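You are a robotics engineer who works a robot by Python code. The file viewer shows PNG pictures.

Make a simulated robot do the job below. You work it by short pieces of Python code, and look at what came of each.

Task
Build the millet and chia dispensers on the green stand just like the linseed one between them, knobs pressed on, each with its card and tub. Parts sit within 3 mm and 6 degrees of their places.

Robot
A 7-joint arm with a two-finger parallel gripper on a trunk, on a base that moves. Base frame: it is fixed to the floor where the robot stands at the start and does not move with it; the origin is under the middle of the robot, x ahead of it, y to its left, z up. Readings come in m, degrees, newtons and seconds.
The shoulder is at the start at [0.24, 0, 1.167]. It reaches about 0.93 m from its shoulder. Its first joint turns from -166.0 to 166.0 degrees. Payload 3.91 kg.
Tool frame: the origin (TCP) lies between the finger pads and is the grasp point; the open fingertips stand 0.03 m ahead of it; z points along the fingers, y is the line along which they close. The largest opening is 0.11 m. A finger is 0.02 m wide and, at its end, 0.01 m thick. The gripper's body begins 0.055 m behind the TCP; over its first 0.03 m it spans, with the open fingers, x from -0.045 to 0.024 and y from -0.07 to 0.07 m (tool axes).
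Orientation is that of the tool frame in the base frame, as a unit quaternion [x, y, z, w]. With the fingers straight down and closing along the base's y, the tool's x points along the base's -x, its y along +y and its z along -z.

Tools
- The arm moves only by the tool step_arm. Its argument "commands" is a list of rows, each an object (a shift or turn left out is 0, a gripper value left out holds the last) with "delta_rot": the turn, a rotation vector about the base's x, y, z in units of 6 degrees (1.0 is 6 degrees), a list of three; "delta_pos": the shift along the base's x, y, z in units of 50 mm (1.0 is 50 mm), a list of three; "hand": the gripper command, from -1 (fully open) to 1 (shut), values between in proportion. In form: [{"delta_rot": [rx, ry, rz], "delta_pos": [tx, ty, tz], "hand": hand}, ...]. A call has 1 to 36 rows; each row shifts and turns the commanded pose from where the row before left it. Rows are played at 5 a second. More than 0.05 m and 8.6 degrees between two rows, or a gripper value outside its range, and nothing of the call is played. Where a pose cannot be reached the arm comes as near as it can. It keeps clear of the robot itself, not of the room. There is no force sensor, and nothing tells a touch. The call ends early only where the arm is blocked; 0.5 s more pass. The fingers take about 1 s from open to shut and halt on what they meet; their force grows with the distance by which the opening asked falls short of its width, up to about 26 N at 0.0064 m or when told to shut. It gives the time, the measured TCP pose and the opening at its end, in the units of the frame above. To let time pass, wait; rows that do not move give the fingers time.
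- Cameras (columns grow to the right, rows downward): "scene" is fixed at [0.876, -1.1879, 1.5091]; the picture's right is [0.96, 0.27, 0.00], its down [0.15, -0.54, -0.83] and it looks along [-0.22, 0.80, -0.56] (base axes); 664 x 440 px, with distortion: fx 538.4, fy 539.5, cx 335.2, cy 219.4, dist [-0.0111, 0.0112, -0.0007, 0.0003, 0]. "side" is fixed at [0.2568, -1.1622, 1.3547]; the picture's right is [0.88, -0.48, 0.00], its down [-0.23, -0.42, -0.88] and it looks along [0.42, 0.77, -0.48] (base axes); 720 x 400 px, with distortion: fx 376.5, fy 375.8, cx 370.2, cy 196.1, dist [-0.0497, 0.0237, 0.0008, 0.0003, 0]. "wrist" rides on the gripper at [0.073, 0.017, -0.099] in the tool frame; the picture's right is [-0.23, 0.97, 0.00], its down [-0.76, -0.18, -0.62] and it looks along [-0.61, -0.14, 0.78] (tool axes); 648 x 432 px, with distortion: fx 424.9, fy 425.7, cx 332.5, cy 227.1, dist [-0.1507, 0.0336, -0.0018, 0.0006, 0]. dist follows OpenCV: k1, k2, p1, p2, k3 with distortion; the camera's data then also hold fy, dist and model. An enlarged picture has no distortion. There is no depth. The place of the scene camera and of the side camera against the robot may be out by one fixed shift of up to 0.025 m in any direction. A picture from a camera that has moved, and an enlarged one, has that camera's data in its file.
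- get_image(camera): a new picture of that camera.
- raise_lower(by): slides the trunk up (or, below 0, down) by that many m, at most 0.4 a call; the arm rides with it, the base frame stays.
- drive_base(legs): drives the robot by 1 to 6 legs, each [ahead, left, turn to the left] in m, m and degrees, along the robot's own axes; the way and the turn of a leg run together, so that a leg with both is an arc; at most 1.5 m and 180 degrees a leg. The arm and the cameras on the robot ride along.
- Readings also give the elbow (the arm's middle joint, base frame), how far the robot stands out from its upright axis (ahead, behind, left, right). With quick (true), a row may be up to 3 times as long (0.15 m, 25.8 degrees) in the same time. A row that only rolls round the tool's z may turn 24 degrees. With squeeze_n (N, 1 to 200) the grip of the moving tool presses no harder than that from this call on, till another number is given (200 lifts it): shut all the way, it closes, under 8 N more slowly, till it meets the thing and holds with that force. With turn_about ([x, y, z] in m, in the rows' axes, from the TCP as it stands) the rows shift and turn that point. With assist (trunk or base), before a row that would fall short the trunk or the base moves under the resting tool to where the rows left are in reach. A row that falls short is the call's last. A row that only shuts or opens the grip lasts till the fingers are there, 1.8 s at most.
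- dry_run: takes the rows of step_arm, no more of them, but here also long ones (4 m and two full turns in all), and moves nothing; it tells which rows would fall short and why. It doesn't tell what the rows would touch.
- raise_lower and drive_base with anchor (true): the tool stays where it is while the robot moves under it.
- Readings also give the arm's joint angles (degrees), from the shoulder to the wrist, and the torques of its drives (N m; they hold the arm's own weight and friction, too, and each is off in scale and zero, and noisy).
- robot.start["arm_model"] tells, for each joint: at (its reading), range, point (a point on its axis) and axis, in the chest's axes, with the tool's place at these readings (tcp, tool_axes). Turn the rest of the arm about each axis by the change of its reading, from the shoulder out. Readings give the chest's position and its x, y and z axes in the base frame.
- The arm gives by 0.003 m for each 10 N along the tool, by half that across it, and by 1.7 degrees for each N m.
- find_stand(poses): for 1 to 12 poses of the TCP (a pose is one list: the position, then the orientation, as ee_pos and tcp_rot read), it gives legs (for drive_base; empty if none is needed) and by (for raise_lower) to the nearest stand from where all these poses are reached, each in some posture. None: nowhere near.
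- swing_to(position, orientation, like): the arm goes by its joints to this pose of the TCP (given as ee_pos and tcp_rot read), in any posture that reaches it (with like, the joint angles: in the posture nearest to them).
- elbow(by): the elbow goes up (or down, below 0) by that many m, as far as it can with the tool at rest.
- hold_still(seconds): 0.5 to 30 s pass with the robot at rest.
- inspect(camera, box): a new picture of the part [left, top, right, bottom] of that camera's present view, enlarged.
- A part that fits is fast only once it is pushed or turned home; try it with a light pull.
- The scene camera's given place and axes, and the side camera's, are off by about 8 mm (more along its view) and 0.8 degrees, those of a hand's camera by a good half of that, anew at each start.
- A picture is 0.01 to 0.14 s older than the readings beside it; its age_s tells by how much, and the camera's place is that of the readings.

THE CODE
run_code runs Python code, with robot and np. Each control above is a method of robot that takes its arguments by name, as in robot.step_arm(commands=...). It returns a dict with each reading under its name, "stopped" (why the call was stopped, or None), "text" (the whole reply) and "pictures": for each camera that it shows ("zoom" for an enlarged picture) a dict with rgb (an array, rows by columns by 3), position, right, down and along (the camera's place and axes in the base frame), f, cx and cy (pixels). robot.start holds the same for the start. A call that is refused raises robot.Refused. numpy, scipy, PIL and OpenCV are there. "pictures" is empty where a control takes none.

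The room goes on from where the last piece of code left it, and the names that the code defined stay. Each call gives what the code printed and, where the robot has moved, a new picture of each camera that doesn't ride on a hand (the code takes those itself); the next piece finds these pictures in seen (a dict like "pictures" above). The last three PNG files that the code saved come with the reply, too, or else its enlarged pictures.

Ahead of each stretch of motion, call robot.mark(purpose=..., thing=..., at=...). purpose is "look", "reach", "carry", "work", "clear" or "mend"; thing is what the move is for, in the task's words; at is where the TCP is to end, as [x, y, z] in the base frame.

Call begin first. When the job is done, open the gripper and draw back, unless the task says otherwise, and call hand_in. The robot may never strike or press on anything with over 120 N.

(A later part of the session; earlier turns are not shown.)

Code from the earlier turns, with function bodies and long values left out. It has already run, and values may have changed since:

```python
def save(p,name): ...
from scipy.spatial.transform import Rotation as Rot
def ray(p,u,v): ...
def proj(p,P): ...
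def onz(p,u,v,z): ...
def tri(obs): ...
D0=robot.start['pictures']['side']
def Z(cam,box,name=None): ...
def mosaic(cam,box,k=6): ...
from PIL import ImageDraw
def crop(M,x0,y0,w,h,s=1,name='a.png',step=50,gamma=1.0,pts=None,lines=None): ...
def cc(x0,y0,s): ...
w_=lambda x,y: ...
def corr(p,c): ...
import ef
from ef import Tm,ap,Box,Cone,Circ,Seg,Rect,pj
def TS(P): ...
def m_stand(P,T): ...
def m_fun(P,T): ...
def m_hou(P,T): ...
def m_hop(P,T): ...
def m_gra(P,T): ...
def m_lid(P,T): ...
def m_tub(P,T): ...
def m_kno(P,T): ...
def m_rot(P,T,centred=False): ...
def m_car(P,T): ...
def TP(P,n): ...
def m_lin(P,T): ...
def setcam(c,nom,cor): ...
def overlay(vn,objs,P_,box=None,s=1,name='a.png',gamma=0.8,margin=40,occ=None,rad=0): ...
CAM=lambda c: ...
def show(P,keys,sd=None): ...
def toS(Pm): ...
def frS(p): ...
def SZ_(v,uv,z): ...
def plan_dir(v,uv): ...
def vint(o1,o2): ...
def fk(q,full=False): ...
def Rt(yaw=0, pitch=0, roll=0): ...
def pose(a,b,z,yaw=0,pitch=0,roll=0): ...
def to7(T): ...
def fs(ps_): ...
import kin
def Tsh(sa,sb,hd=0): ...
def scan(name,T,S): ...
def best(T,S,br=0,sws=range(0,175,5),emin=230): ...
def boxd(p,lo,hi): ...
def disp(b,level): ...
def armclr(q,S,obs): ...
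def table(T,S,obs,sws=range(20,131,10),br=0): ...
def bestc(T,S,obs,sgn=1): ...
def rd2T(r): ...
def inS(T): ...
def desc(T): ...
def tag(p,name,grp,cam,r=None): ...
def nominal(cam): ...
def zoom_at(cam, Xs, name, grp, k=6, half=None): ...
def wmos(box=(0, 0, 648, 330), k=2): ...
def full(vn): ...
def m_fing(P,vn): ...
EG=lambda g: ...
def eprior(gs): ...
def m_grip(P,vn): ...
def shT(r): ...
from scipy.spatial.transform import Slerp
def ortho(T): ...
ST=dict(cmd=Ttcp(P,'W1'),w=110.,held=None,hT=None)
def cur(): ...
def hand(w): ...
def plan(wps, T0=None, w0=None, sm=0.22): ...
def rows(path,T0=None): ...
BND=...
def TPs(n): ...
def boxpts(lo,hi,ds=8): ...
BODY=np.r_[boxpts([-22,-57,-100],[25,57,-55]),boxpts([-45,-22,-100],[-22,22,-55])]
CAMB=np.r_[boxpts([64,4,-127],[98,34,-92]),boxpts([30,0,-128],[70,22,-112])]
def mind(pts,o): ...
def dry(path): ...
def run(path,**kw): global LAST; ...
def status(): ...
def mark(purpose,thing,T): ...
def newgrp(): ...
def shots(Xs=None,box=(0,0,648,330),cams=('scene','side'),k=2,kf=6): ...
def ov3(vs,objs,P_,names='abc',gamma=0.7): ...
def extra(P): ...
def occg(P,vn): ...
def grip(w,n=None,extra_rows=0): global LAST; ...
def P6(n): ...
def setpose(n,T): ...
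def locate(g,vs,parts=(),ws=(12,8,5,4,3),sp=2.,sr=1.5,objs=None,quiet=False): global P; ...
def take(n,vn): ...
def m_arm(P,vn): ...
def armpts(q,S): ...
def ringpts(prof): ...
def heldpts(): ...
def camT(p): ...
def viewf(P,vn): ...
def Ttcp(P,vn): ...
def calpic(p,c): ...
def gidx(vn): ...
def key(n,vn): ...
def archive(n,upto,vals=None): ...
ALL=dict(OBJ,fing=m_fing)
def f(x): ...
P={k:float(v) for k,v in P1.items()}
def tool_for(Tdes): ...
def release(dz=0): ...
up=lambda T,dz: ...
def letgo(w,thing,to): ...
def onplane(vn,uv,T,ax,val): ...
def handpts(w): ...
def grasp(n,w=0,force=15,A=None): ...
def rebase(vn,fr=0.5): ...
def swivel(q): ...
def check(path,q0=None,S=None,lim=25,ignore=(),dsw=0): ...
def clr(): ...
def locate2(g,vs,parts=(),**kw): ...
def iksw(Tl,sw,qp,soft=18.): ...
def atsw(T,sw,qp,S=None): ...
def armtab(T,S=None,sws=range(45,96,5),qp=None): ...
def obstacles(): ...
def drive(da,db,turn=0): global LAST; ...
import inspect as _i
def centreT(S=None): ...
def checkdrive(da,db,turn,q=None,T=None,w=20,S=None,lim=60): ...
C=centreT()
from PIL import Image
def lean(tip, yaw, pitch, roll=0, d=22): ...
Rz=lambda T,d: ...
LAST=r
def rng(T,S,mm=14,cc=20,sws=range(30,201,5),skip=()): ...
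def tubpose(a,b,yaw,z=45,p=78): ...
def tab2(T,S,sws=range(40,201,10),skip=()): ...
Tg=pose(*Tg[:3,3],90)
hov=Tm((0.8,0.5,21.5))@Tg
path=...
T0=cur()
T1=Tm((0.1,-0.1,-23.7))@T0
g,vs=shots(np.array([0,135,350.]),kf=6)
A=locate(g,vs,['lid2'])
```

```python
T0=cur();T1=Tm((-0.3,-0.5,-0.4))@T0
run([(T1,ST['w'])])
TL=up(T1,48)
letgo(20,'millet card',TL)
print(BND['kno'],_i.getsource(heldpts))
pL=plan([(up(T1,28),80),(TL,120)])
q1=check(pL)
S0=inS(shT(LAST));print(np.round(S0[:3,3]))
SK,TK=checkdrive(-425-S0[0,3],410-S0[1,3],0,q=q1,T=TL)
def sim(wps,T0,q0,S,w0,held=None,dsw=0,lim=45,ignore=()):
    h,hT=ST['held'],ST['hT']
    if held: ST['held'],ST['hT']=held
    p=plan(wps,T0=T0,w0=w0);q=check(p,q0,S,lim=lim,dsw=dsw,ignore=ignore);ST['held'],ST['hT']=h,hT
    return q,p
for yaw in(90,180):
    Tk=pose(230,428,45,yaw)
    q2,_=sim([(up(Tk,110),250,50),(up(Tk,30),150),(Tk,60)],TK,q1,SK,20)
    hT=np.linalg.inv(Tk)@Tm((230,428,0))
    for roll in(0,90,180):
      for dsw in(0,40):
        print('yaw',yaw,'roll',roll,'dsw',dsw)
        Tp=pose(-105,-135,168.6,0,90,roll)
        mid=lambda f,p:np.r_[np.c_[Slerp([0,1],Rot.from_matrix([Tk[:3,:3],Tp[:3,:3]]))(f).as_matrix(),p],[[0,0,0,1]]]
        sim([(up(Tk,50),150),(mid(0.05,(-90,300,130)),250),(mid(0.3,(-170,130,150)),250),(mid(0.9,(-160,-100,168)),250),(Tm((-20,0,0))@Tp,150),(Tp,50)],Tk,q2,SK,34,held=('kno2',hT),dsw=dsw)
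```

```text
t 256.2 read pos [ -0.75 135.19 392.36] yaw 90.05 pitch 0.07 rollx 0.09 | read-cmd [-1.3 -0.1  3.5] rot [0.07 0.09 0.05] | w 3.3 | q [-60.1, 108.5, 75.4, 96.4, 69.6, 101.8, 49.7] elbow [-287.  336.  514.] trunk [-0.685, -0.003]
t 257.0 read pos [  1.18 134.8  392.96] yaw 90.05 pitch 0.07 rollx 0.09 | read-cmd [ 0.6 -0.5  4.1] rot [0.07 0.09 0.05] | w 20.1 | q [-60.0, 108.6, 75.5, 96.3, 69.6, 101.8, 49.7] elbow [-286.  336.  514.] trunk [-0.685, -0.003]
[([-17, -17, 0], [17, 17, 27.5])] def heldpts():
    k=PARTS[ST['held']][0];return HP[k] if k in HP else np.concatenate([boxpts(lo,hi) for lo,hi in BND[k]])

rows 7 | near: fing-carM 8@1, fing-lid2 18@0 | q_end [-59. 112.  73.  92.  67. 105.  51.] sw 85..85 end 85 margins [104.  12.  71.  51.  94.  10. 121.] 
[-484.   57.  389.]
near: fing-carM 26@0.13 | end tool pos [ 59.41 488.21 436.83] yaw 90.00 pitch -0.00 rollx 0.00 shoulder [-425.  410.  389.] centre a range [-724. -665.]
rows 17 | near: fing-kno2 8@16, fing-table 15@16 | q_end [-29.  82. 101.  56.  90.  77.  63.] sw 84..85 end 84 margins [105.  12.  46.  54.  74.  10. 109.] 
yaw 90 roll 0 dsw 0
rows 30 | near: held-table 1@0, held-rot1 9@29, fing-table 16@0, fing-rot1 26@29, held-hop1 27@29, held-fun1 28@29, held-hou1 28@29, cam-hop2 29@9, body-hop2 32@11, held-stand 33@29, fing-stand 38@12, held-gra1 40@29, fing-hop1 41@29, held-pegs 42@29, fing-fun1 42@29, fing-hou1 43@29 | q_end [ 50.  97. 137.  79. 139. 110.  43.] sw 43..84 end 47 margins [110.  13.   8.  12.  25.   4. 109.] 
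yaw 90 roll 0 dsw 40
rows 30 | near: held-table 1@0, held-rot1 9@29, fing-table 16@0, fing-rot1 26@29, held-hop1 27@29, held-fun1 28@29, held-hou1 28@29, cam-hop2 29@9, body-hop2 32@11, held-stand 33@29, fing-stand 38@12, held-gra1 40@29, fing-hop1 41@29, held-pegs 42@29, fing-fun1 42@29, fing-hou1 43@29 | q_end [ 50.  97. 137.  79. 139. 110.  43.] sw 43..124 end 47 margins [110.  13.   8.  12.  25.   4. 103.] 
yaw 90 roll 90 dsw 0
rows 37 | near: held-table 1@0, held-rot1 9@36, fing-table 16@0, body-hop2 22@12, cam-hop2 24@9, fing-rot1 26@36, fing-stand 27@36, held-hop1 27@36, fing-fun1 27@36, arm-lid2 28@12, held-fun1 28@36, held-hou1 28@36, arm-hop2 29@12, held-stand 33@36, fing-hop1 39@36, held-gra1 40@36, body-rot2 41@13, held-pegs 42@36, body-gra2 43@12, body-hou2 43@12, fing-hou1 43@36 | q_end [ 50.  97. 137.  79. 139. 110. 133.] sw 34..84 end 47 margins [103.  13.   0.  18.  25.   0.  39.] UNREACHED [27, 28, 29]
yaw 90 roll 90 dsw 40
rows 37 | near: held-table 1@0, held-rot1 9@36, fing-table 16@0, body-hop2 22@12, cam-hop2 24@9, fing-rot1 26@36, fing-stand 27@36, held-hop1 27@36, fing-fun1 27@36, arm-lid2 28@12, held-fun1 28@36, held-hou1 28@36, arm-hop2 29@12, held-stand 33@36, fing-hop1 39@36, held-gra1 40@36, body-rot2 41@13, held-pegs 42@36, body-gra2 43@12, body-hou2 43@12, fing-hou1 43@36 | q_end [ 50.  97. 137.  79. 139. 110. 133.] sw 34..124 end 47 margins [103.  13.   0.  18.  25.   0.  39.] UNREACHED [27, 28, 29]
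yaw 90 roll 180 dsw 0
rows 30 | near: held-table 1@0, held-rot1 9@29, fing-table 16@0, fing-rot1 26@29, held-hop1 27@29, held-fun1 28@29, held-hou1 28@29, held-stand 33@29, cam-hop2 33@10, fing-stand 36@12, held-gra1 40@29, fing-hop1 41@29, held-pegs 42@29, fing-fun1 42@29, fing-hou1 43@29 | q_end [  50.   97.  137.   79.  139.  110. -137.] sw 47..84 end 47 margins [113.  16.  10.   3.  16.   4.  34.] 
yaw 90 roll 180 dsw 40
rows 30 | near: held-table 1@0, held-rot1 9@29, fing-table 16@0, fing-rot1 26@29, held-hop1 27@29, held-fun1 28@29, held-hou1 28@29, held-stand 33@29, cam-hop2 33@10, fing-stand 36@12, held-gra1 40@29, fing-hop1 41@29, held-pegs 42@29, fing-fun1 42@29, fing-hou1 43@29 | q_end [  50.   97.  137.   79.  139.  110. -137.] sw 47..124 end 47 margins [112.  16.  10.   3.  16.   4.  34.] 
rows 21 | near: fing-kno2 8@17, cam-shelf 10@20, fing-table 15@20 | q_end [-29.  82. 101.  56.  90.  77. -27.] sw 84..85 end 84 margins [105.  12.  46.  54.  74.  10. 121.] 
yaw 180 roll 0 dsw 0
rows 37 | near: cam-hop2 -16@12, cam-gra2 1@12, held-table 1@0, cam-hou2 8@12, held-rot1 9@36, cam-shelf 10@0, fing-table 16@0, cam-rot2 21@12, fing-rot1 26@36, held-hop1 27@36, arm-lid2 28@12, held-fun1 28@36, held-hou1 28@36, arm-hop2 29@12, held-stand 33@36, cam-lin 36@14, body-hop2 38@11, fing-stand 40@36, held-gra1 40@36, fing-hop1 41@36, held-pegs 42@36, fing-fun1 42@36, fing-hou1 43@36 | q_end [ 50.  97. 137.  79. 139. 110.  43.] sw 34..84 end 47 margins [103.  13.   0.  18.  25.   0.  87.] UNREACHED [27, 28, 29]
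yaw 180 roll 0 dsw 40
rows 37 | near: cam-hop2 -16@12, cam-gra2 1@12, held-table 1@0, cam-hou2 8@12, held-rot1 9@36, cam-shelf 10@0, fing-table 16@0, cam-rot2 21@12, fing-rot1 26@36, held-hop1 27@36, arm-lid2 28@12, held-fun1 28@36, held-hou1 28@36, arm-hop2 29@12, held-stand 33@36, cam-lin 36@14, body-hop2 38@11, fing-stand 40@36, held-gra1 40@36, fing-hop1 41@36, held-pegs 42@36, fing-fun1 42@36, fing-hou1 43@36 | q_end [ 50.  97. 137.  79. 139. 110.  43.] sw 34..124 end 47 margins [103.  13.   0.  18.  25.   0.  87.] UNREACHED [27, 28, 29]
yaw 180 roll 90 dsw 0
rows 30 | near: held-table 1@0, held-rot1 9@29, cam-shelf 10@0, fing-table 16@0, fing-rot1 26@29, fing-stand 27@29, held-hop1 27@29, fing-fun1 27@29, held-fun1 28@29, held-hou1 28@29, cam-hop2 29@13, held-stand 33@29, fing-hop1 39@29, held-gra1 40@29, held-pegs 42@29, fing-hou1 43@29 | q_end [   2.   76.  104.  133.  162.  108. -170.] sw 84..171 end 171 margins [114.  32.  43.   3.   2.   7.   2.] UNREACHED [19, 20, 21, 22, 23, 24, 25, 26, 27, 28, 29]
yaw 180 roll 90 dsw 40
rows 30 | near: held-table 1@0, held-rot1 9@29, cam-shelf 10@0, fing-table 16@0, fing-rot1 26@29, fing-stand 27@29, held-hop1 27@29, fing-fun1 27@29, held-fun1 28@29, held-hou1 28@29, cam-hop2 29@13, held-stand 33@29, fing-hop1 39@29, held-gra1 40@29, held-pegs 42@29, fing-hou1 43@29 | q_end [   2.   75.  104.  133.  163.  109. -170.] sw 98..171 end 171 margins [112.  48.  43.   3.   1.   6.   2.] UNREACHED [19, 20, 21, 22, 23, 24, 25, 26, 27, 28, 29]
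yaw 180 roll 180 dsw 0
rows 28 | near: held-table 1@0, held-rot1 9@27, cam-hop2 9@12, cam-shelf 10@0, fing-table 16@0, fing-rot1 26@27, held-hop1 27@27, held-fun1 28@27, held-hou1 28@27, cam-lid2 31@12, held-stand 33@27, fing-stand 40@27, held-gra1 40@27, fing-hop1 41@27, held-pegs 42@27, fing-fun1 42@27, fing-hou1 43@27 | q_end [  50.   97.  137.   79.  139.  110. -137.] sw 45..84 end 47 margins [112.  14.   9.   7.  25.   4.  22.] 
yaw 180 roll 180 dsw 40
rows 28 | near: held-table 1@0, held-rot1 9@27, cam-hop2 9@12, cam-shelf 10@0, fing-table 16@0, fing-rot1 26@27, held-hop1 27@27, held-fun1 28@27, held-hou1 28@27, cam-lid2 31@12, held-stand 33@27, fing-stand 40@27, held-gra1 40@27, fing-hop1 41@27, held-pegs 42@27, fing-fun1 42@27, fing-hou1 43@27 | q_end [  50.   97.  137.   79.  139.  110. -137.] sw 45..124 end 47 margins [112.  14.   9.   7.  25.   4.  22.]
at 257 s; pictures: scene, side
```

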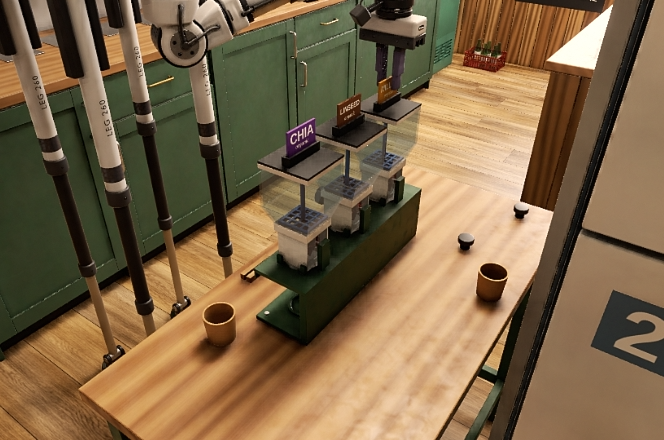

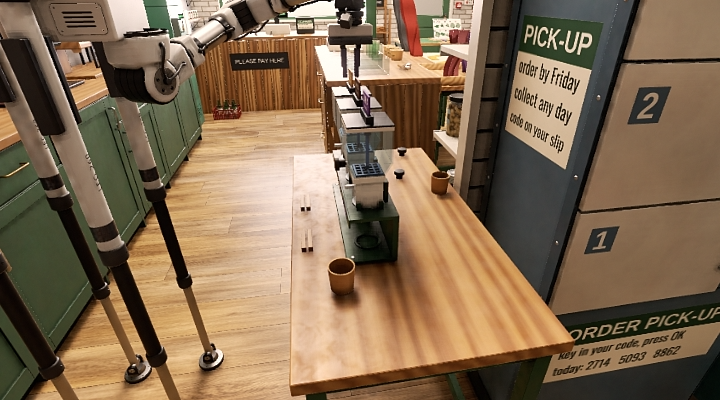

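```python
np.set_printoptions(linewidth=200)
SK=Tsh(-410,480,0.3);SK[2,3]=390
def qs(T,S,sws):
    for sw in sws:
        ss=kin.ik(np.linalg.inv(S)@T,sw)
        if not ss: print('far');return
        E=ap(S,kin.fk(ss[0])[1])
        print('   sw',sw,np.round(ss[0]),'m%d'%kin.margin(ss[0]).min(),'| br1',np.round(ss[1][4:]),'m%d'%kin.margin(ss[1]).min(),'E',np.round(E))
for nm,T in[('k1',pose(171,231,45,0)),('k2',pose(230,428,45,0)),('mid',pose(-120,330,150,0))]:
    print(nm);qs(T,SK,(85,110,130,140))
for nm,T in[('mil',pose(-100,135,168.6,0,90,180)),('milpre',pose(-150,135,168.6,0,90,180)),('chia',pose(-80,-135,168.6,0,90,180)),('chiapre',pose(-150,-135,168.6,0,90,180))]:
    print(nm);qs(T,SK,(130,140,150,160,170,180))
for nm,T in[('t2',tubpose(273.3,113.3,-60)),('t2',tubpose(273.3,113.3,-75)),('tub@135',tubpose(0,135,0,54)),('tub@135pre',tubpose(-100,135,0,62))]:
    print(nm);qs(T,SK,(120,140,150,160,170))
```

```text
k1
   sw 85 [ -9.  82. 101.  64.  93.  77. 124.] m38 | br1 [-87. -77. -56.] m38 E [-53. 502. 334.]
   sw 110 [ -9.  69.  80.  64. 113.  90. 127.] m25 | br1 [-67. -90. -53.] m25 E [-71. 500. 266.]
   sw 130 [ -5.  59.  61.  64. 131.  99. 133.] m16 | br1 [-49. -99. -47.] m16 E [-91. 478. 219.]
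   sw 140 [ -1.  55.  50.  64. 140. 102. 136.] m12 | br1 [ -40. -102.  -44.] m12 E [-103.  461.  199.]
k2
   sw 85 [-26.  82. 101.  61.  92.  77. 144.] m27 | br1 [-88. -77. -36.] m38 E [-75. 604. 333.]
   sw 110 [-25.  69.  79.  61. 113.  89. 147.] m24 | br1 [-67. -89. -33.] m25 E [-89. 596. 269.]
   sw 130 [-22.  60.  60.  61. 131.  98. 152.] m17 | br1 [-49. -98. -28.] m17 E [-101.  571.  225.]
   sw 140 [-18.  56.  49.  61. 140. 101. 156.] m13 | br1 [ -40. -101.  -24.] m13 E [-107.  553.  207.]
mid
   sw 85 [-40.  92.  98. 137.  94.  83.  84.] m9 | br1 [-86. -83. -96.] m9 E [-115.  689.  400.]
   sw 110 [-42.  69.  88. 137. 103. 106.  87.] m8 | br1 [ -77. -106.  -93.] m8 E [-136.  679.  263.]
   sw 130 [-40.  51.  80. 137. 114. 124.  94.] m-8 | br1 [ -66. -124.  -86.] m-8 E [-171.  634.  167.]
   sw 140 [-37.  42.  74. 137. 121. 132.  99.] m-17 | br1 [ -59. -132.  -81.] m-17 E [-193.  601.  127.]
mil
   sw 130 [  -5.   43.  105.  120. -126.  115.  -77.] m0 | br1 [  54. -115.  103.] m0 E [-171.  467.  119.]
   sw 140 [  -8.   34.  103.  120. -119.  108.  -72.] m7 | br1 [  61. -108.  108.] m7 E [-211.  475.   88.]
   sw 150 [ -12.   26.  101.  120. -113.  100.  -68.] m14 | br1 [  67. -100.  112.] m14 E [-256.  477.   63.]
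   sw 160 [ -16.   17.   99.  120. -108.   92.  -65.] m23 | br1 [ 72. -92. 115.] m23 E [-304.  475.   44.]
   sw 170 [ -23.    9.  101.  120. -103.   84.  -62.] m27 | br1 [ 77. -84. 118.] m27 E [-353.  467.   33.]
   sw 180 [-107.    1.  180.  120.  -98.   75.  -61.] m-32 | br1 [ 82. -75. 119.] m-32 E [-402.  454.   29.]
milpre
   sw 130 [   1.   43.  107.  121. -123.  123.  -75.] m-8 | br1 [  57. -123.  105.] m-8 E [-174.  444.  118.]
   sw 140 [  -3.   34.  105.  121. -116.  116.  -70.] m0 | br1 [  64. -116.  110.] m0 E [-213.  458.   87.]
   sw 150 [  -8.   26.  104.  121. -110.  108.  -67.] m7 | br1 [  70. -108.  113.] m7 E [-258.  467.   62.]
   sw 160 [ -14.   17.  105.  121. -104.   99.  -64.] m15 | br1 [ 76. -99. 116.] m15 E [-306.  471.   44.]
   sw 170 [-26.   9. 112. 121. -99.  91. -62.] m24 | br1 [ 81. -91. 118.] m24 E [-356.  470.   32.]
   sw 180 [-99.   3. 180. 121. -94.  82. -61.] m-32 | br1 [ 86. -82. 119.] m-32 E [-408.  464.   29.]
chia
   sw 130 [  52.   54.   63.   57. -136.  100.  -90.] m14 | br1 [  44. -100.   90.] m14 E [-247.  224.  193.]
   sw 140 [  55.   50.   52.   57. -127.   96.  -87.] m18 | br1 [ 53. -96.  93.] m18 E [-265.  226.  177.]
   sw 150 [  60.   47.   40.   57. -118.   92.  -84.] m22 | br1 [ 62. -92.  96.] m22 E [-286.  227.  163.]
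   sw 160 [  65.   44.   28.   57. -109.   88.  -82.] m26 | br1 [ 71. -88.  98.] m26 E [-309.  226.  154.]
   sw 170 [  72.   43.   14.   57. -101.   83.  -81.] m31 | br1 [ 79. -83.  99.] m31 E [-333.  223.  148.]
   sw 180 [ 79.  42.   0.  57. -92.  79. -81.] m36 | br1 [ 88. -79.  99.] m36 E [-357.  219.  146.]
chiapre
   sw 130 [  56.   53.   64.   61. -136.  108.  -89.] m7 | br1 [  44. -108.   91.] m7 E [-269.  216.  187.]
   sw 140 [  60.   49.   53.   61. -126.  104.  -86.] m11 | br1 [  54. -104.   94.] m11 E [-288.  221.  169.]
   sw 150 [  64.   45.   42.   61. -117.  100.  -83.] m15 | br1 [  63. -100.   97.] m15 E [-311.  224.  155.]
   sw 160 [  70.   42.   29.   61. -108.   95.  -81.] m20 | br1 [ 72. -95.  99.] m20 E [-335.  225.  144.]
   sw 170 [  77.   40.   15.   61. -100.   90.  -80.] m24 | br1 [ 80. -90. 100.] m24 E [-361.  225.  138.]
   sw 180 [ 85.  40.   0.  61. -91.  85. -79.] m30 | br1 [ 89. -85. 101.] m30 E [-387.  224.  136.]
t2
   sw 120 [-13.  53.  76.  56.  44.  18.  88.] m53 | br1 [-136.  -18.  -92.] m27 E [-118.  514.  180.]
   sw 140 [-8. 44. 55. 56. 73. 26. 75.] m53 | br1 [-107.  -26. -105.] m53 E [-142.  490.  147.]
   sw 150 [-3. 41. 43. 56. 84. 31. 73.] m53 | br1 [ -96.  -31. -107.] m53 E [-154.  473.  135.]
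   sw 160 [ 2. 38. 30. 56. 93. 36. 73.] m53 | br1 [ -87.  -36. -107.] m53 E [-164.  453.  126.]
   sw 170 [ 10.  36.  15.  56. 101.  40.  74.] m53 | br1 [ -79.  -40. -106.] m53 E [-174.  432.  120.]
t2
   sw 120 [ -3.  58.  68.  33.  36.  45. 101.] m30 | br1 [-144.  -45.  -79.] m20 E [-97. 463. 210.]
   sw 140 [ 1. 53. 47. 33. 59. 49. 96.] m30 | br1 [-121.  -49.  -84.] m30 E [-108.  450.  194.]
   sw 150 [ 4. 51. 35. 33. 70. 52. 94.] m30 | br1 [-110.  -52.  -86.] m30 E [-113.  442.  188.]
   sw 160 [ 7. 50. 24. 33. 80. 55. 93.] m30 | br1 [-100.  -55.  -87.] m30 E [-117.  432.  183.]
   sw 170 [10. 49. 12. 33. 90. 57. 93.] m30 | br1 [-90. -57. -87.] m30 E [-121.  421.  180.]
tub@135
   sw 120 [  -9.   47.  108.  106. -147.  104.  -95.] m10 | br1 [  33. -104.   85.] m10 E [-151.  488.  138.]
   sw 140 [ -15.   32.  101.  106. -133.   94.  -83.] m21 | br1 [ 47. -94.  97.] m21 E [-223.  496.   81.]
   sw 150 [ -18.   24.   98.  106. -127.   88.  -78.] m27 | br1 [ 53. -88. 102.] m27 E [-264.  492.   59.]
   sw 160 [ -20.   16.   94.  106. -121.   81.  -73.] m33 | br1 [ 59. -81. 107.] m33 E [-307.  481.   43.]
   sw 170 [ -21.    8.   88.  106. -116.   74.  -69.] m40 | br1 [ 64. -74. 111.] m40 E [-349.  466.   34.]
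tub@135pre
   sw 120 [  -1.   48.  114.  113. -147.  121.  -98.] m-5 | br1 [  33. -121.   82.] m-5 E [-151.  453.  139.]
   sw 140 [ -11.   33.  110.  113. -130.  110.  -84.] m5 | br1 [  50. -110.   96.] m5 E [-224.  482.   80.]
   sw 150 [ -17.   25.  110.  113. -123.  103.  -79.] m11 | br1 [  57. -103.  101.] m11 E [-267.  489.   58.]
   sw 160 [ -25.   17.  113.  113. -117.   96.  -75.] m19 | br1 [ 63. -96. 105.] m19 E [-313.  490.   42.]
   sw 170 [ -43.    9.  124.  113. -111.   88.  -71.] m22 | br1 [ 69. -88. 109.] m22 E [-361.  486.   32.]
at 257 s; pictures: none, as the robot has not moved
```

```python
OB=obstacles()
def kpick(n,psi,roll,p=45,d=19): return pose(P[n+'.a'],P[n+'.b'],22,psi,p,roll)@Tm((0,0,-d))
def kpress(b,roll,a=-58,p=45,d=19,z=168.6): return pose(a,b,z,0,p,roll)@Tm((0,0,-d))
def line(T,S,sws=(60,70,85,100),skip=()):
    o=[]
    for sw in sws:
        ss=kin.ik(np.linalg.inv(S)@T,sw)
        if not ss: return 'far'
        q=ss[0];a=armpts(q,S);c,n=min((mind(a,v),k) for k,v in OB.items() if k not in skip)
        o.append('%d:[%d %d %d] m%d c%d'%(sw,q[4],q[5],q[6],kin.margin(q)[:6].min(),c))
    Tl=np.linalg.inv(S)@T
    return 'd%d '%np.linalg.norm(Tl[:3,3]-205*Tl[:3,2])+' | '.join(o)
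def handclr(T,w=50,skip=()):
    return ' '.join('%s %.0f(%s)'%(pn,*min((mind(pts,v),k) for k,v in OB.items() if k not in skip)) for pn,pts in{'body':ap(T,BODY),'cam':ap(T,CAMB),'fing':ap(T,handpts(w))}.items())
for r in(0,180):
    print('roll',r,'press',handclr(kpress(135,r),36),'| pick',handclr(kpick('kno1',-30,180-r),50,('kno1',)),'|',handclr(kpick('kno2',-30,180-r),50,('kno2',)))
print('tub',handclr(tubpose(0,135,-65,54),58),'|',handclr(tubpose(273.3,113.3,-65),75,('tub2',)))
for cand in[(-430,420),(-430,350),(-400,450)]:
    S=Tsh(*cand,0.3);S[2,3]=390;print('==',cand)
    for nm,T in[('k1 -45',kpick('kno1',-45,0)),('k1 0',kpick('kno1',0,0)),('k2 -45',kpick('kno2',-45,0)),('k2 45',kpick('kno2',45,0)),('mil',kpress(135,180)),('milpre',kpress(135,180,-95)),('chia',kpress(-135,180)),('chiapre',kpress(-135,180,-95)),('t2',tubpose(273.3,113.3,-60)),('tmid',tubpose(0,270,-65,62)),('tub135',tubpose(0,135,-65,54))]:
        print('  ',nm,line(T,S))
```

```text
roll 0 press body 29(hop2) cam 123(hop2) fing 12(hou2) | pick body 17(stand) cam 55(stand) fing 7(table) | body 43(table) cam 118(shelf) fing 7(table)
roll 180 press body 43(hop2) cam 18(lid2) fing 12(hou2) | pick body 16(stand) cam 31(table) fing 7(table) | body 57(table) cam 32(table) fing 7(table)
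tub body 4(stand) cam 16(stand) fing 6(stand) | body 12(kno1) cam 75(kno1) fing 22(shelf)
== (-430, 420)
   k1 -45 d537 60:[141 15 115] m20 c60 | 70:[131 20 133] m26 c60 | 85:[126 28 149] m36 c60 | 100:[126 37 161] m37 c60
   k1 0 d525 60:[145 57 67] m18 c-15 | 70:[148 61 75] m15 c-15 | 85:[153 66 86] m10 c-15 | 100:[159 71 97] m4 c-15
   k2 -45 d598 60:[36 15 -126] m21 c71 | 70:[57 20 -140] m28 c71 | 85:[77 29 -149] m39 c71 | 100:[90 38 -151] m50 c71
   k2 45 d595 60:[128 71 58] m21 c71 | 70:[134 76 63] m28 c71 | 85:[144 82 70] m19 c71 | 100:[155 87 79] m8 c71
   mil d361 60:[124 86 -132] m11 c62 | 70:[128 93 -127] m15 c62 | 85:[136 103 -117] m11 c62 | 100:[146 112 -106] m2 c62
   milpre d341 60:[122 90 -137] m11 c99 | 70:[126 97 -132] m12 c99 | 85:[134 108 -123] m6 c99 | 100:[144 117 -112] m-2 c99
   chia d598 60:[112 84 -117] m20 c62 | 70:[120 89 -114] m25 c62 | 85:[132 97 -109] m17 c30 | 100:[145 103 -101] m11 c16
   chiapre d585 60:[112 86 -121] m19 c99 | 70:[119 92 -118] m22 c86 | 85:[131 100 -113] m14 c34 | 100:[144 107 -105] m7 c20
   t2 d674 60:[-63 30 147] m19 c12 | 70:[-50 26 142] m27 c12 | 85:[-25 22 129] m40 c12 | 100:[5 21 111] m51 c12
   tmid d441 60:[-74 30 -171] m8 c52 | 70:[-63 22 -178] m13 c52 | 85:[-26 12 151] m20 c52 | 100:[36 14 95] m25 c52
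   tub135 d452 60:[-110 38 -146] m8 c8 | 70:[-108 30 -141] m13 c8 | 85:[-109 18 -131] m20 c8 | 100:[-128 7 -104] m25 c8
== (-430, 350)
   k1 -45 d532 60:[130 10 132] m19 c60 | 70:[119 17 150] m26 c60 | 85:[116 26 164] m36 c60 | 100:[118 36 173] m45 c60
   k1 0 d504 60:[150 54 69] m13 c-15 | 70:[151 57 77] m12 c-15 | 85:[155 63 89] m8 c-15 | 100:[159 67 101] m4 c-15
   k2 -45 d616 60:[25 22 -111] m21 c71 | 70:[44 25 -123] m29 c71 | 85:[65 33 -133] m40 c71 | 100:[81 42 -138] m52 c71
   k2 45 d587 60:[131 67 61] m21 c71 | 70:[137 72 66] m26 c71 | 85:[146 78 74] m17 c71 | 100:[156 83 83] m7 c71
   mil d309 60:[130 85 -131] m6 c62 | 70:[133 92 -125] m6 c62 | 85:[139 101 -115] m6 c62 | 100:[148 110 -103] m4 c62
   milpre d285 60:[128 89 -137] m2 c99 | 70:[131 96 -131] m2 c99 | 85:[138 106 -121] m2 c99 | 100:[147 115 -109] m0 c99
   chia d533 60:[115 85 -123] m17 c62 | 70:[121 92 -120] m22 c58 | 85:[132 100 -113] m14 c13 | 100:[144 108 -104] m6 c-16
   chiapre d519 60:[113 88 -128] m16 c99 | 70:[120 95 -124] m19 c65 | 85:[131 104 -117] m10 c16 | 100:[143 112 -108] m2 c-11
   t2 d665 60:[-56 33 143] m18 c12 | 70:[-42 29 137] m27 c12 | 85:[-17 26 124] m39 c12 | 100:[10 25 108] m51 c12
   tmid d454 60:[-50 30 168] m9 c52 | 70:[-33 25 154] m15 c52 | 85:[3 21 124] m21 c52 | 100:[38 26 95] m27 c52
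   tub135 d444 60:[-94 33 -156] m8 c8 | 70:[-89 25 -155] m13 c8 | 85:[-76 12 -160] m19 c8 | 100:[13 3 117] m24 c8
== (-400, 450)
   k1 -45 d515 60:[152 20 102] m11 c60 | 70:[142 24 119] m21 c60 | 85:[135 31 138] m28 c60 | 100:[134 40 151] m29 c60
   k1 0 d512 60:[145 61 63] m18 c-15 | 70:[148 65 70] m15 c-15 | 85:[153 71 81] m10 c-15 | 100:[160 75 92] m3 c-15
   k2 -45 d565 60:[57 10 -148] m20 c71 | 70:[75 16 -160] m27 c71 | 85:[89 26 -163] m38 c71 | 100:[99 37 -161] m48 c71
   k2 45 d574 60:[128 75 53] m20 c71 | 70:[134 80 58] m28 c71 | 85:[144 87 66] m19 c71 | 100:[155 92 74] m8 c71
   mil d370 60:[121 89 -136] m12 c62 | 70:[125 96 -131] m17 c62 | 85:[133 107 -122] m7 c62 | 100:[144 116 -111] m-1 c62
   milpre d353 60:[118 92 -141] m11 c99 | 70:[123 100 -137] m14 c97 | 85:[131 111 -128] m3 c82 | 100:[142 120 -117] m-5 c87
   chia d616 60:[111 85 -117] m21 c62 | 70:[119 90 -114] m24 c62 | 85:[131 98 -109] m16 c25 | 100:[145 104 -102] m10 c10
   chiapre d606 60:[110 88 -121] m20 c99 | 70:[118 93 -118] m21 c81 | 85:[130 101 -113] m13 c30 | 100:[144 107 -106] m7 c15
   t2 d653 60:[-77 28 161] m18 c12 | 70:[-65 23 157] m26 c12 | 85:[-39 17 144] m38 c12 | 100:[-1 14 117] m50 c12
   tmid d416 60:[-88 32 -156] m6 c52 | 70:[-81 23 -158] m11 c52 | 85:[-60 11 -172] m16 c52 | 100:[35 7 97] m21 c52
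   tub135 d437 60:[-118 43 -139] m7 c8 | 70:[-118 36 -133] m12 c8 | 85:[-121 25 -120] m18 c8 | 100:[-134 14 -98] m23 c8
at 257 s; pictures: none, as the robot has not moved
```

```python
g2=newgrp()
zoom_at('scene',np.array([-560,0,0.]),g2+'c',g2,1.6);zoom_at('side',np.array([-560,0,0.]),g2+'i',g2,1.6)
from PIL import ImageDraw
C=centreT();print(np.round(C[:3,3]))
for vn,nm in zip([g2+'c',g2+'i'],'ab'):
    v=viewf(P,vn);im=Image.fromarray(v['rgb']).resize((v['rgb'].shape[1]*2,v['rgb'].shape[0]*2));d=ImageDraw.Draw(im)
    for (x,y),col in zip([(200,-200),(200,200),(-200,-200),(-200,200)],['red','yellow','cyan','magenta']):
        pts=np.array([ap(TS(P),ap(C,[x,y,z-390])) for z in(-780,-400,0,100,200,300)]);uv=pj(v,pts)*2 if 'pj' in globals() else ef.pj(v,pts)*2
        d.line([tuple(u) for u in uv],fill=col,width=1)
        for u in uv: d.ellipse([u[0]-3,u[1]-3,u[0]+3,u[1]+3],outline=col)
    im.save(nm+'.png')
```

```text
Traceback (most recent call last):
  File "code135", line 2, in <module>
    zoom_at('scene',np.array([-560,0,0.]),g2+'c',g2,1.6);zoom_at('side',np.array([-560,0,0.]),g2+'i',g2,1.6)
    ~~~~~~~^^^^^^^^^^^^^^^^^^^^^^^^^^^^^^^^^^^^^^^^^^^^^
  File "code25", line 11, in zoom_at
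    p=calpic({'scene':S0,'side':D0}[cam],cam);u,v=proj(p,frS(Xs))[0];W,H=SZ[cam];w,h=int(W/k),int(H/k)
  File "code39", line 18, in calpic
    PIC['_']=dict(p,cam=c);PIC['_'].pop('T',None);v=viewf(P,'_');q=dict(p);q['position']=v['C']/1000;q['right'],q['down'],q['along']=v['A'].T;return q
             ~~~~^^^^^^^^^
ValueError: dictionary update sequence element #0 has length 4; 2 is required
at 257 s; pictures: none, as the robot has not moved
```

```python
import types,dis
S0=robot.start['pictures']['scene'];print(type(D0),list(D0.keys()) if isinstance(D0,dict) else D0)
def gl(co):
    s={i.argval for i in dis.get_instructions(co) if i.opname=='LOAD_GLOBAL'}
    for c in co.co_consts:
        if isinstance(c,types.CodeType): s|=gl(c)
    return s
seen_=set();stack=['shots','locate','locate2','ov3','check','dry','run','plan','grasp','letgo','drive','clr','armtab','mark','grip','checkdrive','zoom_at','overlay','viewf','occg','archive','rebase']
fs=[globals()[n] for n in stack]+list(ALL.values());dat=set()
while fs:
    f=fs.pop()
    if id(f) in seen_: continue
    seen_.add(id(f))
    for n in gl(f.__code__):
        o=globals().get(n)
        if isinstance(o,types.FunctionType) and o.__globals__ is globals(): fs.append(o)
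        elif n in globals() and not isinstance(o,(types.ModuleType,types.FunctionType,type)): dat.add(n)
print(sorted((n,type(globals()[n]).__name__) for n in dat))
```

```text
<class 'dict'> ['position', 'right', 'down', 'along', 'f', 'cx', 'cy', 'fy', 'dist', 'model', 'age_s', 'rgb']
[('ALL', 'dict'), ('BND', 'dict'), ('BODY', 'ndarray'), ('CAMB', 'ndarray'), ('D0', 'dict'), ('EXTRA', 'dict'), ('F0', 'dict'), ('GR', 'dict'), ('H0', 'ndarray'), ('HP', 'dict'), ('LAST', 'dict'), ('LOG', 'list'), ('MOD', 'dict'), ('P', 'dict'), ('PARTS', 'dict'), ('PIC', 'dict'), ('ROUND', 'tuple'), ('S0', 'dict'), ('ST', 'dict'), ('SZ', 'dict'), ('VER', 'dict'), ('robot', 'Robot')]
at 257 s; pictures: none, as the robot has not moved
```

```python
from PIL import ImageDraw
Cc=centreT();print(np.round(Cc[:3,3]))
for cam,nm in zip(['scene','side'],'ab'):
    pc=robot.get_image(camera=cam)['pictures'][cam];pq=calpic(pc,cam)
    im=Image.fromarray(pc['rgb']).resize((pc['rgb'].shape[1]*2,pc['rgb'].shape[0]*2));dr=ImageDraw.Draw(im)
    for (x,y),col in zip([(200,-200),(200,200),(-200,-200),(-200,200)],['red','yellow','cyan','magenta']):
        pts=np.array([frS(ap(Cc,[x,y,z-390])) for z in(-780,-400,0,100,200,300)]);uv=np.array(proj(pq,pts))*2
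        dr.line([tuple(u) for u in uv],fill=col,width=1)
        for u in uv: dr.ellipse([u[0]-3,u[1]-3,u[0]+3,u[1]+3],outline=col)
    im.save(nm+'.png')
```

```text
[-724.   55.  389.]
at 257 s; pictures: a.png, b.png
```

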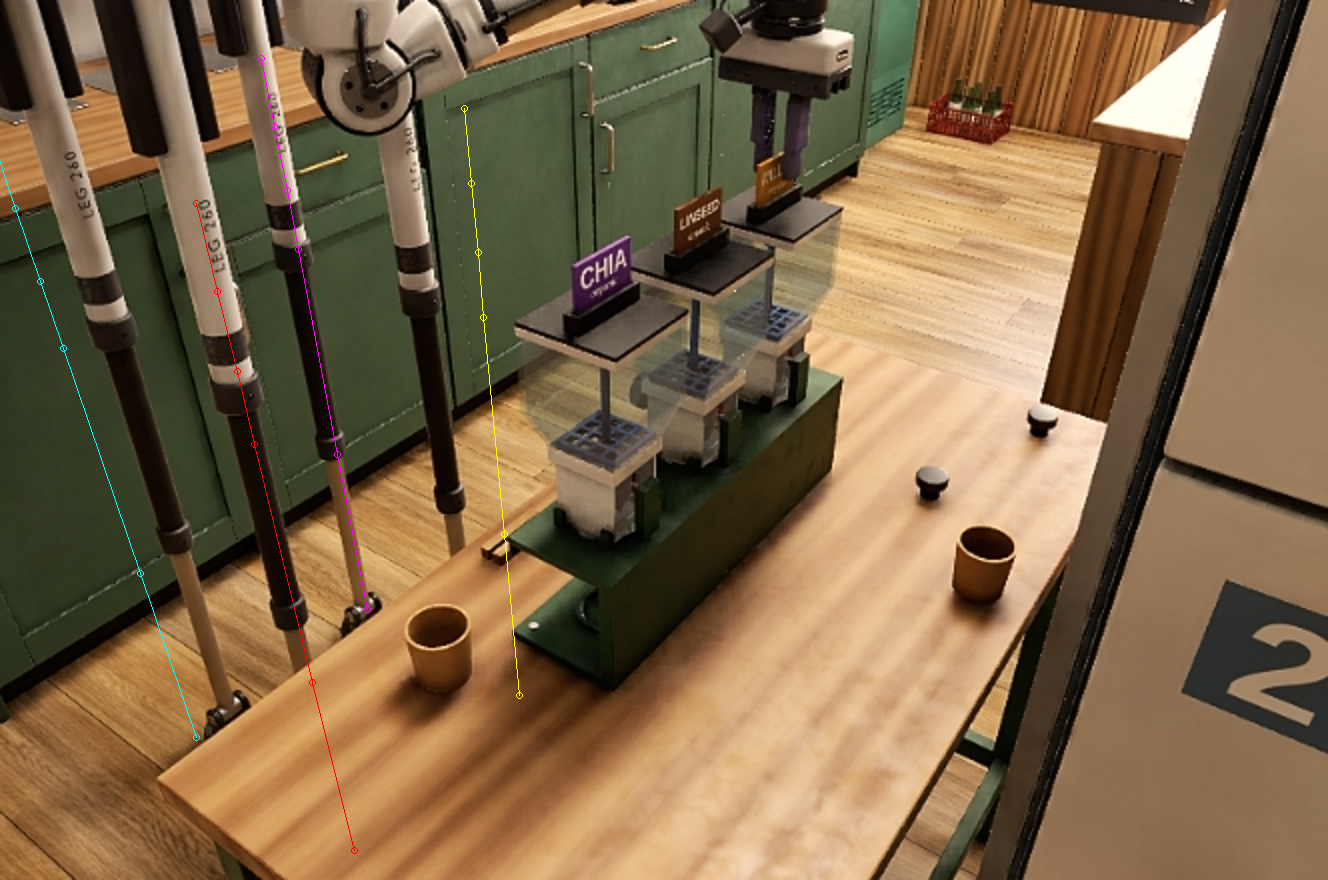

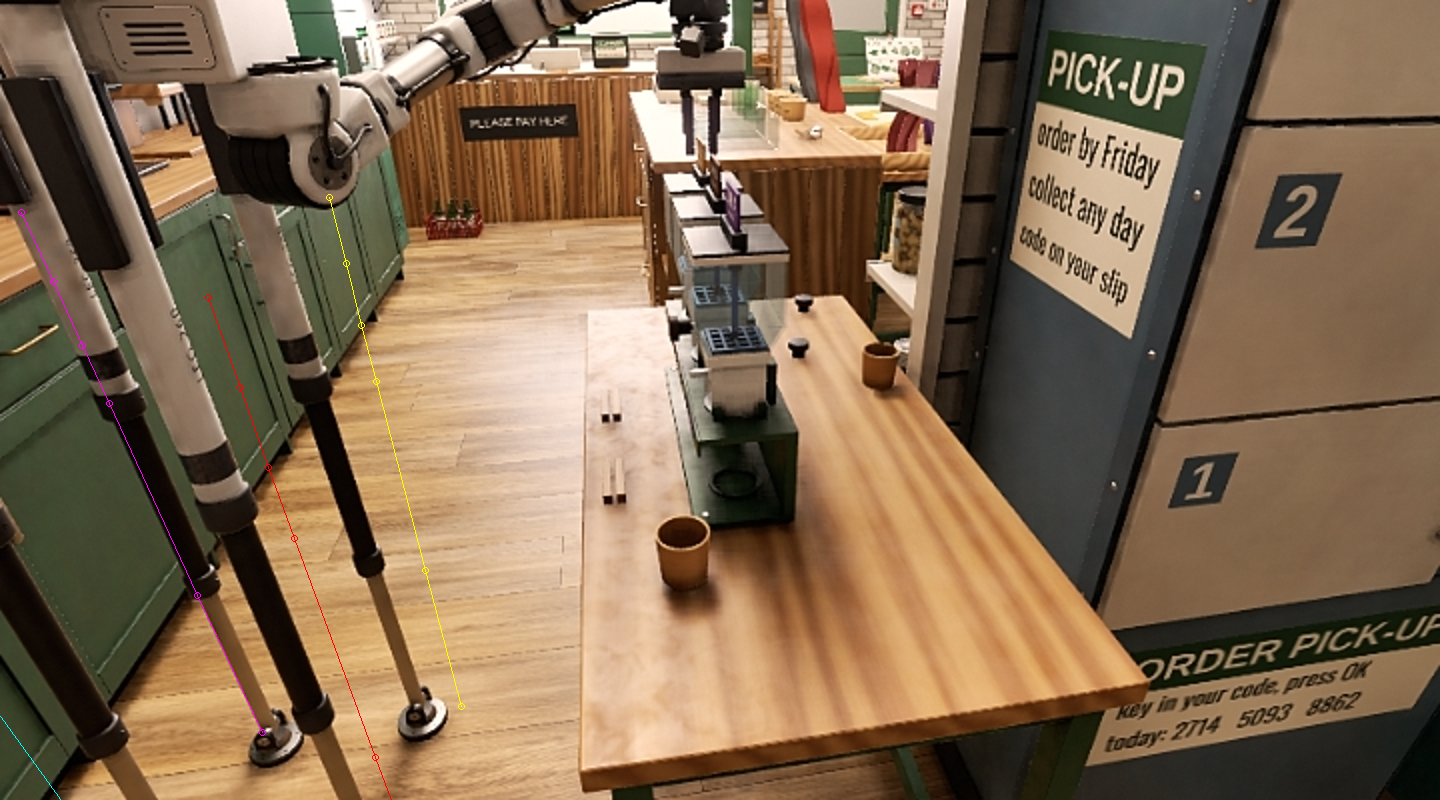

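```python
def iq(T,S,sw,br):
    ss=kin.ik(np.linalg.inv(S)@T,sw);return ss[br] if ss else None
KN=np.array([[17*np.cos(t),17*np.sin(t),z] for t in np.linspace(0,2*np.pi,8,endpoint=False) for z in(17.5,29)]+[[11*np.cos(t),11*np.sin(t),45] for t in np.linspace(0,2*np.pi,6,endpoint=False)])
def evalq(qq,S,w=35,held=KN,lim=70,skip=('kno2',),ob=None):
    ob=ob or OB;rep={};mm=np.full(7,999.);Xs=[]
    for i,q in enumerate(qq):
        T=S@kin.fk(q)[0];Xs.append(T[:3,3]);mm=np.minimum(mm,kin.margin(q))
        parts={'arm':armpts(q,S),'body':ap(T,BODY),'cam':ap(T,CAMB),'fing':ap(T,handpts(w))}
        if held is not None: parts['held']=ap(T,held)
        for pn,pts in parts.items():
            for on,o in ob.items():
                if on in skip: continue
                d=mind(pts,o)
                if d<lim and d<rep.get((pn,on),(1e9,))[0]: rep[(pn,on)]=(d,i)
    Xs=np.array(Xs);u=Xs[-1]-Xs[0];t=np.clip((Xs-Xs[0])@u/(u@u),0,1);dev=np.linalg.norm(Xs-Xs[0]-t[:,None]*u,axis=1).max()
    print('   near:',', '.join('%s-%s %.0f@%d'%(*k,*v) for k,v in sorted(rep.items(),key=lambda x:x[1][0])[:7]),'| margins',np.round(mm),'dev %.0f sink %.0f'%(dev,min(Xs[0,2],Xs[-1,2])-Xs[:,2].min()))
    return Xs
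def swing(q1,q2,S,**kw): return evalq([q1+(q2-q1)*f for f in np.linspace(0,1,31)],S,**kw)
SK=Tsh(-420,490,0.3);SK[2,3]=390
for roll in(0,180):
  for yaw in(90,0):
    q1_=iq(pose(230,428,110,yaw),SK,85,0)
    for nm,T2_ in[('corner',pose(-130,270,165,0,90,roll)),('pre',pose(-150,135,168.6,0,90,roll))]:
        q2_=iq(T2_,SK,160,1);print(roll,yaw,nm,np.round(q1_),np.round(q2_))
        X=swing(q1_,q2_,SK);print('     ',np.round(X[::5]).astype(int).tolist())
```

```text
0 90 corner [-24.  87.  98.  60.  89.  82.  54.] [-68.  28. 148. 138.  74. -89. -67.]
   near: arm-table -43@14, fing-table -20@7, body-table -20@16, held-table -20@16, fing-stand -5@17, held-stand -5@18, held-fun2 3@22 | margins [ 96.  37.  -1.   9.  75.  26. 105.] dev 228 sink 177
      [[230, 428, 110], [181, 364, -13], [97, 278, -66], [12, 204, -40], [-49, 176, 38], [-88, 205, 118], [-130, 270, 165]]
0 90 pre [-24.  87.  98.  60.  89.  82.  54.] [ -9.  17.  99. 119.  75. -98. -64.]
   near: arm-fun2 -47@14, arm-stand -40@11, cam-hou2 -30@17, fing-lin -27@17, held-lin -26@19, cam-rot2 -21@18, cam-fun2 -21@15 | margins [140.  37.  48.  28.  75.  17. 108.] dev 229 sink 86
      [[230, 428, 110], [190, 244, 32], [107, 88, 36], [20, 2, 97], [-44, -3, 165], [-90, 53, 192], [-150, 135, 169]]
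0 0 corner [-24.  87.  98.  60.  89.  82. 144.] [-68.  28. 148. 138.  74. -89. -67.]
   near: arm-table -43@14, fing-table -20@8, body-table -20@16, held-table -20@17, fing-stand -5@19, held-stand -4@25, held-fun2 2@22 | margins [96. 37. -1.  9. 75. 26. 28.] dev 228 sink 177
      [[230, 428, 110], [181, 364, -13], [97, 278, -66], [12, 204, -40], [-49, 176, 38], [-88, 205, 118], [-130, 270, 165]]
0 0 pre [-24.  87.  98.  60.  89.  82. 144.] [ -9.  17.  99. 119.  75. -98. -64.]
   near: arm-fun2 -47@14, arm-stand -40@11, cam-hou2 -30@11, fing-lin -26@19, held-lin -25@19, cam-fun2 -21@13, cam-rot2 -18@12 | margins [140.  37.  48.  28.  75.  17.  28.] dev 229 sink 86
      [[230, 428, 110], [190, 244, 32], [107, 88, 36], [20, 2, 97], [-44, -3, 165], [-90, 53, 192], [-150, 135, 169]]
180 90 corner [-24.  87.  98.  60.  89.  82.  54.] [-68.  28. 148. 138.  74. -89. 113.]
   near: arm-table -43@14, fing-table -20@7, body-table -20@12, held-table -20@17, fing-stand -5@18, held-stand -5@19, held-fun2 3@22 | margins [96. 37. -1.  9. 75. 26. 59.] dev 228 sink 177
      [[230, 428, 110], [181, 364, -13], [97, 278, -66], [12, 204, -40], [-49, 176, 38], [-88, 205, 118], [-130, 270, 165]]
180 90 pre [-24.  87.  98.  60.  89.  82.  54.] [ -9.  17.  99. 119.  75. -98. 116.]
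   near: arm-fun2 -47@14, arm-stand -40@11, fing-lin -34@19, cam-hou2 -30@11, held-lin -24@19, cam-fun2 -24@12, held-table -16@7 | margins [140.  37.  48.  28.  75.  17.  56.] dev 229 sink 86
      [[230, 428, 110], [190, 244, 32], [107, 88, 36], [20, 2, 97], [-44, -3, 165], [-90, 53, 192], [-150, 135, 169]]
180 0 corner [-24.  87.  98.  60.  89.  82. 144.] [-68.  28. 148. 138.  74. -89. 113.]
   near: arm-table -43@14, fing-table -20@14, cam-table -20@11, body-table -20@17, held-table -19@16, fing-stand -5@17, held-stand -4@19 | margins [96. 37. -1.  9. 75. 26. 28.] dev 228 sink 177
      [[230, 428, 110], [181, 364, -13], [97, 278, -66], [12, 204, -40], [-49, 176, 38], [-88, 205, 118], [-130, 270, 165]]
180 0 pre [-24.  87.  98.  60.  89.  82. 144.] [ -9.  17.  99. 119.  75. -98. 116.]
   near: arm-fun2 -47@14, arm-stand -40@11, fing-lin -33@18, held-lin -25@19, fing-table -18@7, body-fun2 -17@13, held-table -17@7 | margins [140.  37.  48.  28.  75.  17.  28.] dev 229 sink 86
      [[230, 428, 110], [190, 244, 32], [107, 88, 36], [20, 2, 97], [-44, -3, 165], [-90, 53, 192], [-150, 135, 169]]
at 257 s; pictures: none, as the robot has not moved
```

```python
def Sat(a,b,hd=0.3):
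    S_=Tsh(a,b,hd);S_[2,3]=390;return S_
def line2(T,S,sws=(70,85,100),skip=()):
    o=[]
    for sw in sws:
        ss=kin.ik(np.linalg.inv(S)@T,sw)
        if not ss: return 'far'
        q=ss[0];a=armpts(q,S);c,n=min((mind(a,v),k) for k,v in OB.items() if k not in skip)
        o.append('%d:%s m%d c%d'%(sw,np.round(q[[0,4,5,6]]).astype(int).tolist(),kin.margin(q)[:6].min(),c))
    Tl=np.linalg.inv(S)@T
    return 'd%d '%np.linalg.norm(Tl[:3,3]-205*Tl[:3,2])+' | '.join(o)
gone=('kno1',)
print('hand tub@135');
for y in(-50,-65,-75,-85): print('  ',y,handclr(tubpose(0,135,y,55),58,gone),'|',handclr(tubpose(0,135,y,62),58,gone))
print('hand tub@-135')
for y in(0,-10,-20): print('  ',y,handclr(tubpose(0,-135,y,55),58,gone),'|',handclr(tubpose(0,-135,y,62),58,gone))
print('hand t2')
for y in(-50,-60,-70,-80): print('  ',y,handclr(tubpose(273.3,113.3,y),72,gone+('tub2',)))
for c in[(-380,90),(-350,150),(-320,60),(-380,220)]:
    S=Sat(*c);print('==',c)
    for nm,T in[('k1',pose(171,231,45,180)),('k2',pose(230,428,45,180)),('t2',tubpose(273.3,113.3,-65)),('tmid',tubpose(0,270,-75,62)),('tub135',tubpose(0,135,-75,55))]:
        print('  ',nm,line2(T,S,skip=gone))
for db in(-250,-350,-450,-520):
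    S=Sat(-515,135+db);print('== press',db)
    for nm,T in[('r180',pose(-81,135,168.6,0,90,180)),('r90',pose(-81,135,168.6,0,90,90)),('pre',pose(-125,135,168.6,0,90,90))]: print('  ',nm,line2(T,S))
for c in[(-515,-520),(-500,-580),(-515,-630)]:
    S=Sat(*c);print('==',c)
    for nm,T in[('t1-30',tubpose(-79.4,-279.3,-30)),('t1-15',tubpose(-79.4,-279.3,-15)),('ring-10',tubpose(0,-135,-10,55))]: print('  ',nm,line2(T,S,skip=('tub1',)))
```

```text
hand tub@135
   -50 body 3(stand) cam 19(stand) fing 9(stand) | body -1(stand) cam 25(stand) fing 9(stand)
   -65 body 3(stand) cam 17(stand) fing 6(stand) | body -2(stand) cam 24(stand) fing 6(stand)
   -75 body 4(stand) cam 19(stand) fing 5(stand) | body -1(stand) cam 25(stand) fing 5(stand)
   -85 body -2(stand) cam 24(stand) fing 4(stand) | body -2(stand) cam 29(stand) fing 4(stand)
hand tub@-135
   0 body 16(stand) cam 38(rot1) fing 19(fun1) | body 14(stand) cam 38(rot1) fing 13(fun1)
   -10 body 8(stand) cam 38(rot1) fing 19(fun1) | body 3(stand) cam 38(rot1) fing 13(fun1)
   -20 body 5(stand) cam 39(rot1) fing 18(fun1) | body -1(stand) cam 40(rot1) fing 12(fun1)
hand t2
   -50 body 17(table) cam 102(table) fing 23(shelf)
   -60 body 17(table) cam 102(table) fing 23(shelf)
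   -70 body 17(table) cam 99(shelf) fing 22(shelf)
   -80 body 17(table) cam 84(shelf) fing 17(shelf)
== (-380, 90)
   k1 d585 70:[-53, 84, 66, -28] m31 c59 | 85:[-56, 96, 76, -28] m38 c58 | 100:[-57, 107, 86, -26] m28 c56
   k2 d711 70:[-44, 74, 74, 13] m30 c67 | 85:[-45, 88, 78, 13] m30 c67 | 100:[-45, 103, 82, 13] m30 c67
   t2 d672 70:[-48, -13, 55, 121] m27 c35 | 85:[-51, 5, 55, 113] m40 c35 | 100:[-52, 23, 56, 105] m52 c35
   tmid d580 70:[-90, 10, 72, 122] m23 c52 | 85:[-95, 24, 75, 112] m33 c52 | 100:[-98, 37, 80, 103] m35 c52
   tub135 d503 70:[-86, 5, 50, 126] m18 c17 | 85:[-93, 23, 53, 112] m25 c17 | 100:[-99, 39, 59, 100] m33 c17
== (-350, 150)
   k1 d545 70:[-52, 87, 65, -40] m30 c72 | 85:[-55, 98, 76, -39] m38 c72 | 100:[-57, 108, 87, -37] m28 c69
   k2 d658 70:[-53, 79, 69, -5] m33 c67 | 85:[-56, 92, 77, -5] m38 c67 | 100:[-56, 105, 84, -4] m30 c67
   t2 d629 70:[-50, -19, 44, 127] m24 c35 | 85:[-54, 3, 42, 115] m36 c35 | 100:[-57, 24, 44, 103] m47 c35
   tmid d524 70:[-94, 10, 62, 123] m20 c52 | 85:[-100, 26, 65, 111] m28 c52 | 100:[-105, 39, 71, 101] m36 c52
   tub135 d456 70:[-86, 2, 40, 131] m14 c17 | 85:[-94, 24, 43, 112] m20 c17 | 100:[-101, 43, 50, 98] m26 c17
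== (-320, 60)
   k1 d538 70:[-63, 88, 65, -30] m30 c61 | 85:[-67, 98, 76, -30] m38 c60 | 100:[-68, 108, 87, -27] m27 c57
   k2 d676 70:[-58, 77, 70, 8] m33 c66 | 85:[-60, 91, 77, 7] m37 c66 | 100:[-60, 104, 84, 8] m31 c66
   t2 d634 70:[-59, -11, 52, 124] m25 c35 | 85:[-63, 8, 52, 113] m36 c35 | 100:[-65, 27, 55, 103] m48 c35
   tmid d571 70:[-99, 14, 77, 123] m22 c52 | 85:[-104, 27, 80, 113] m32 c52 | 100:[-107, 39, 86, 104] m29 c52
   tub135 d484 70:[-97, 12, 55, 125] m16 c17 | 85:[-104, 28, 59, 111] m24 c17 | 100:[-111, 42, 66, 100] m30 c17
== (-380, 220)
   k1 d568 70:[-41, 86, 66, -44] m31 c77 | 85:[-45, 96, 76, -44] m38 c77 | 100:[-46, 107, 86, -42] m28 c75
   k2 d659 70:[-46, 79, 69, -11] m33 c67 | 85:[-49, 92, 77, -12] m38 c67 | 100:[-49, 105, 84, -11] m30 c67
   t2 d641 70:[-41, -25, 40, 129] m25 c35 | 85:[-45, -2, 38, 117] m37 c35 | 100:[-47, 21, 39, 104] m48 c35
   tmid d502 70:[-87, 5, 51, 125] m18 c52 | 85:[-93, 23, 54, 111] m26 c52 | 100:[-99, 39, 60, 99] m33 c52
   tub135 d451 70:[-74, -13, 31, 141] m13 c17 | 85:[-82, 16, 31, 116] m20 c17 | 100:[-90, 41, 37, 97] m25 c17
== press -250
   r180 d404 70:[-103, -111, 40, -143] m18 c102 | 85:[-110, -111, 27, -135] m23 c102 | 100:[-117, -117, 15, -120] m23 c102
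   r90 d404 70:[-103, -111, 40, 127] m18 c102 | 85:[-110, -111, 27, 135] m23 c102 | 100:[-117, -117, 15, 150] m23 c102
   pre d381 70:[-111, -104, 38, 125] m16 c133 | 85:[-119, -103, 25, 131] m19 c133 | 100:[-126, -106, 12, 141] m19 c133
== press -350
   r180 d473 70:[-107, -89, 32, -169] m23 c102 | 85:[-113, -77, 20, -172] m31 c102 | 100:[-118, -45, 9, 164] m37 c102
   r90 d473 70:[-107, -89, 32, 101] m23 c102 | 85:[-113, -77, 20, 98] m31 c102 | 100:[-118, -45, 9, 74] m37 c102
   pre d453 70:[-114, -82, 31, 97] m22 c133 | 85:[-120, -67, 19, 90] m29 c133 | 100:[-125, -24, 10, 54] m33 c133
== press -450
   r180 d551 70:[-105, -63, 32, 161] m26 c102 | 85:[-110, -40, 24, 147] m36 c102 | 100:[-113, -4, 20, 120] m45 c102
   r90 d551 70:[-105, -63, 32, 71] m26 c102 | 85:[-110, -40, 24, 57] m36 c102 | 100:[-113, -4, 20, 30] m45 c102
   pre d534 70:[-112, -58, 33, 68] m25 c133 | 85:[-117, -34, 25, 52] m35 c133 | 100:[-120, 1, 22, 26] m43 c133
== press -520
   r180 d609 70:[-102, -48, 37, 143] m28 c102 | 85:[-105, -25, 32, 130] m39 c102 | 100:[-107, 2, 30, 112] m50 c102
   r90 d609 70:[-102, -48, 37, 53] m28 c102 | 85:[-105, -25, 32, 40] m39 c102 | 100:[-107, 2, 30, 22] m50 c102
   pre d594 70:[-108, -45, 39, 52] m28 c133 | 85:[-112, -22, 33, 38] m38 c133 | 100:[-114, 4, 32, 20] m49 c133
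== (-515, -520)
   t1-30 d521 70:[-101, -24, 32, 142] m18 c35 | 85:[-108, 4, 30, 120] m26 c35 | 100:[-113, 32, 33, 100] m34 c35
   t1-15 d476 70:[-103, -68, 24, -177] m14 c36 | 85:[-111, -38, 14, 160] m21 c36 | 100:[-118, 26, 12, 104] m27 c36
   ring-10 d592 70:[-93, -45, 27, 148] m23 c31 | 85:[-98, -15, 22, 128] m33 c31 | 100:[-101, 20, 23, 102] m43 c31
== (-500, -580)
   t1-30 d557 70:[-103, -15, 40, 132] m20 c35 | 85:[-109, 9, 39, 116] m29 c35 | 100:[-113, 31, 43, 100] m38 c35
   t1-15 d510 70:[-107, -44, 26, 159] m17 c36 | 85:[-114, -11, 20, 133] m25 c36 | 100:[-120, 29, 22, 101] m32 c36
   ring-10 d629 70:[-93, -31, 34, 133] m25 c31 | 85:[-97, -6, 32, 118] m36 c31 | 100:[-99, 20, 33, 102] m48 c31
== (-515, -630)
   t1-30 d601 70:[-99, -12, 47, 127] m23 c35 | 85:[-104, 9, 47, 114] m33 c35 | 100:[-107, 28, 50, 102] m43 c35
   t1-15 d552 70:[-104, -34, 30, 146] m20 c36 | 85:[-110, -4, 26, 124] m29 c36 | 100:[-115, 27, 29, 101] m38 c36
   ring-10 d675 70:[-86, -23, 43, 124] m28 c31 | 85:[-89, -3, 41, 114] m40 c31 | 100:[-90, 18, 42, 104] m51 c31
at 257 s; pictures: none, as the robot has not moved
```

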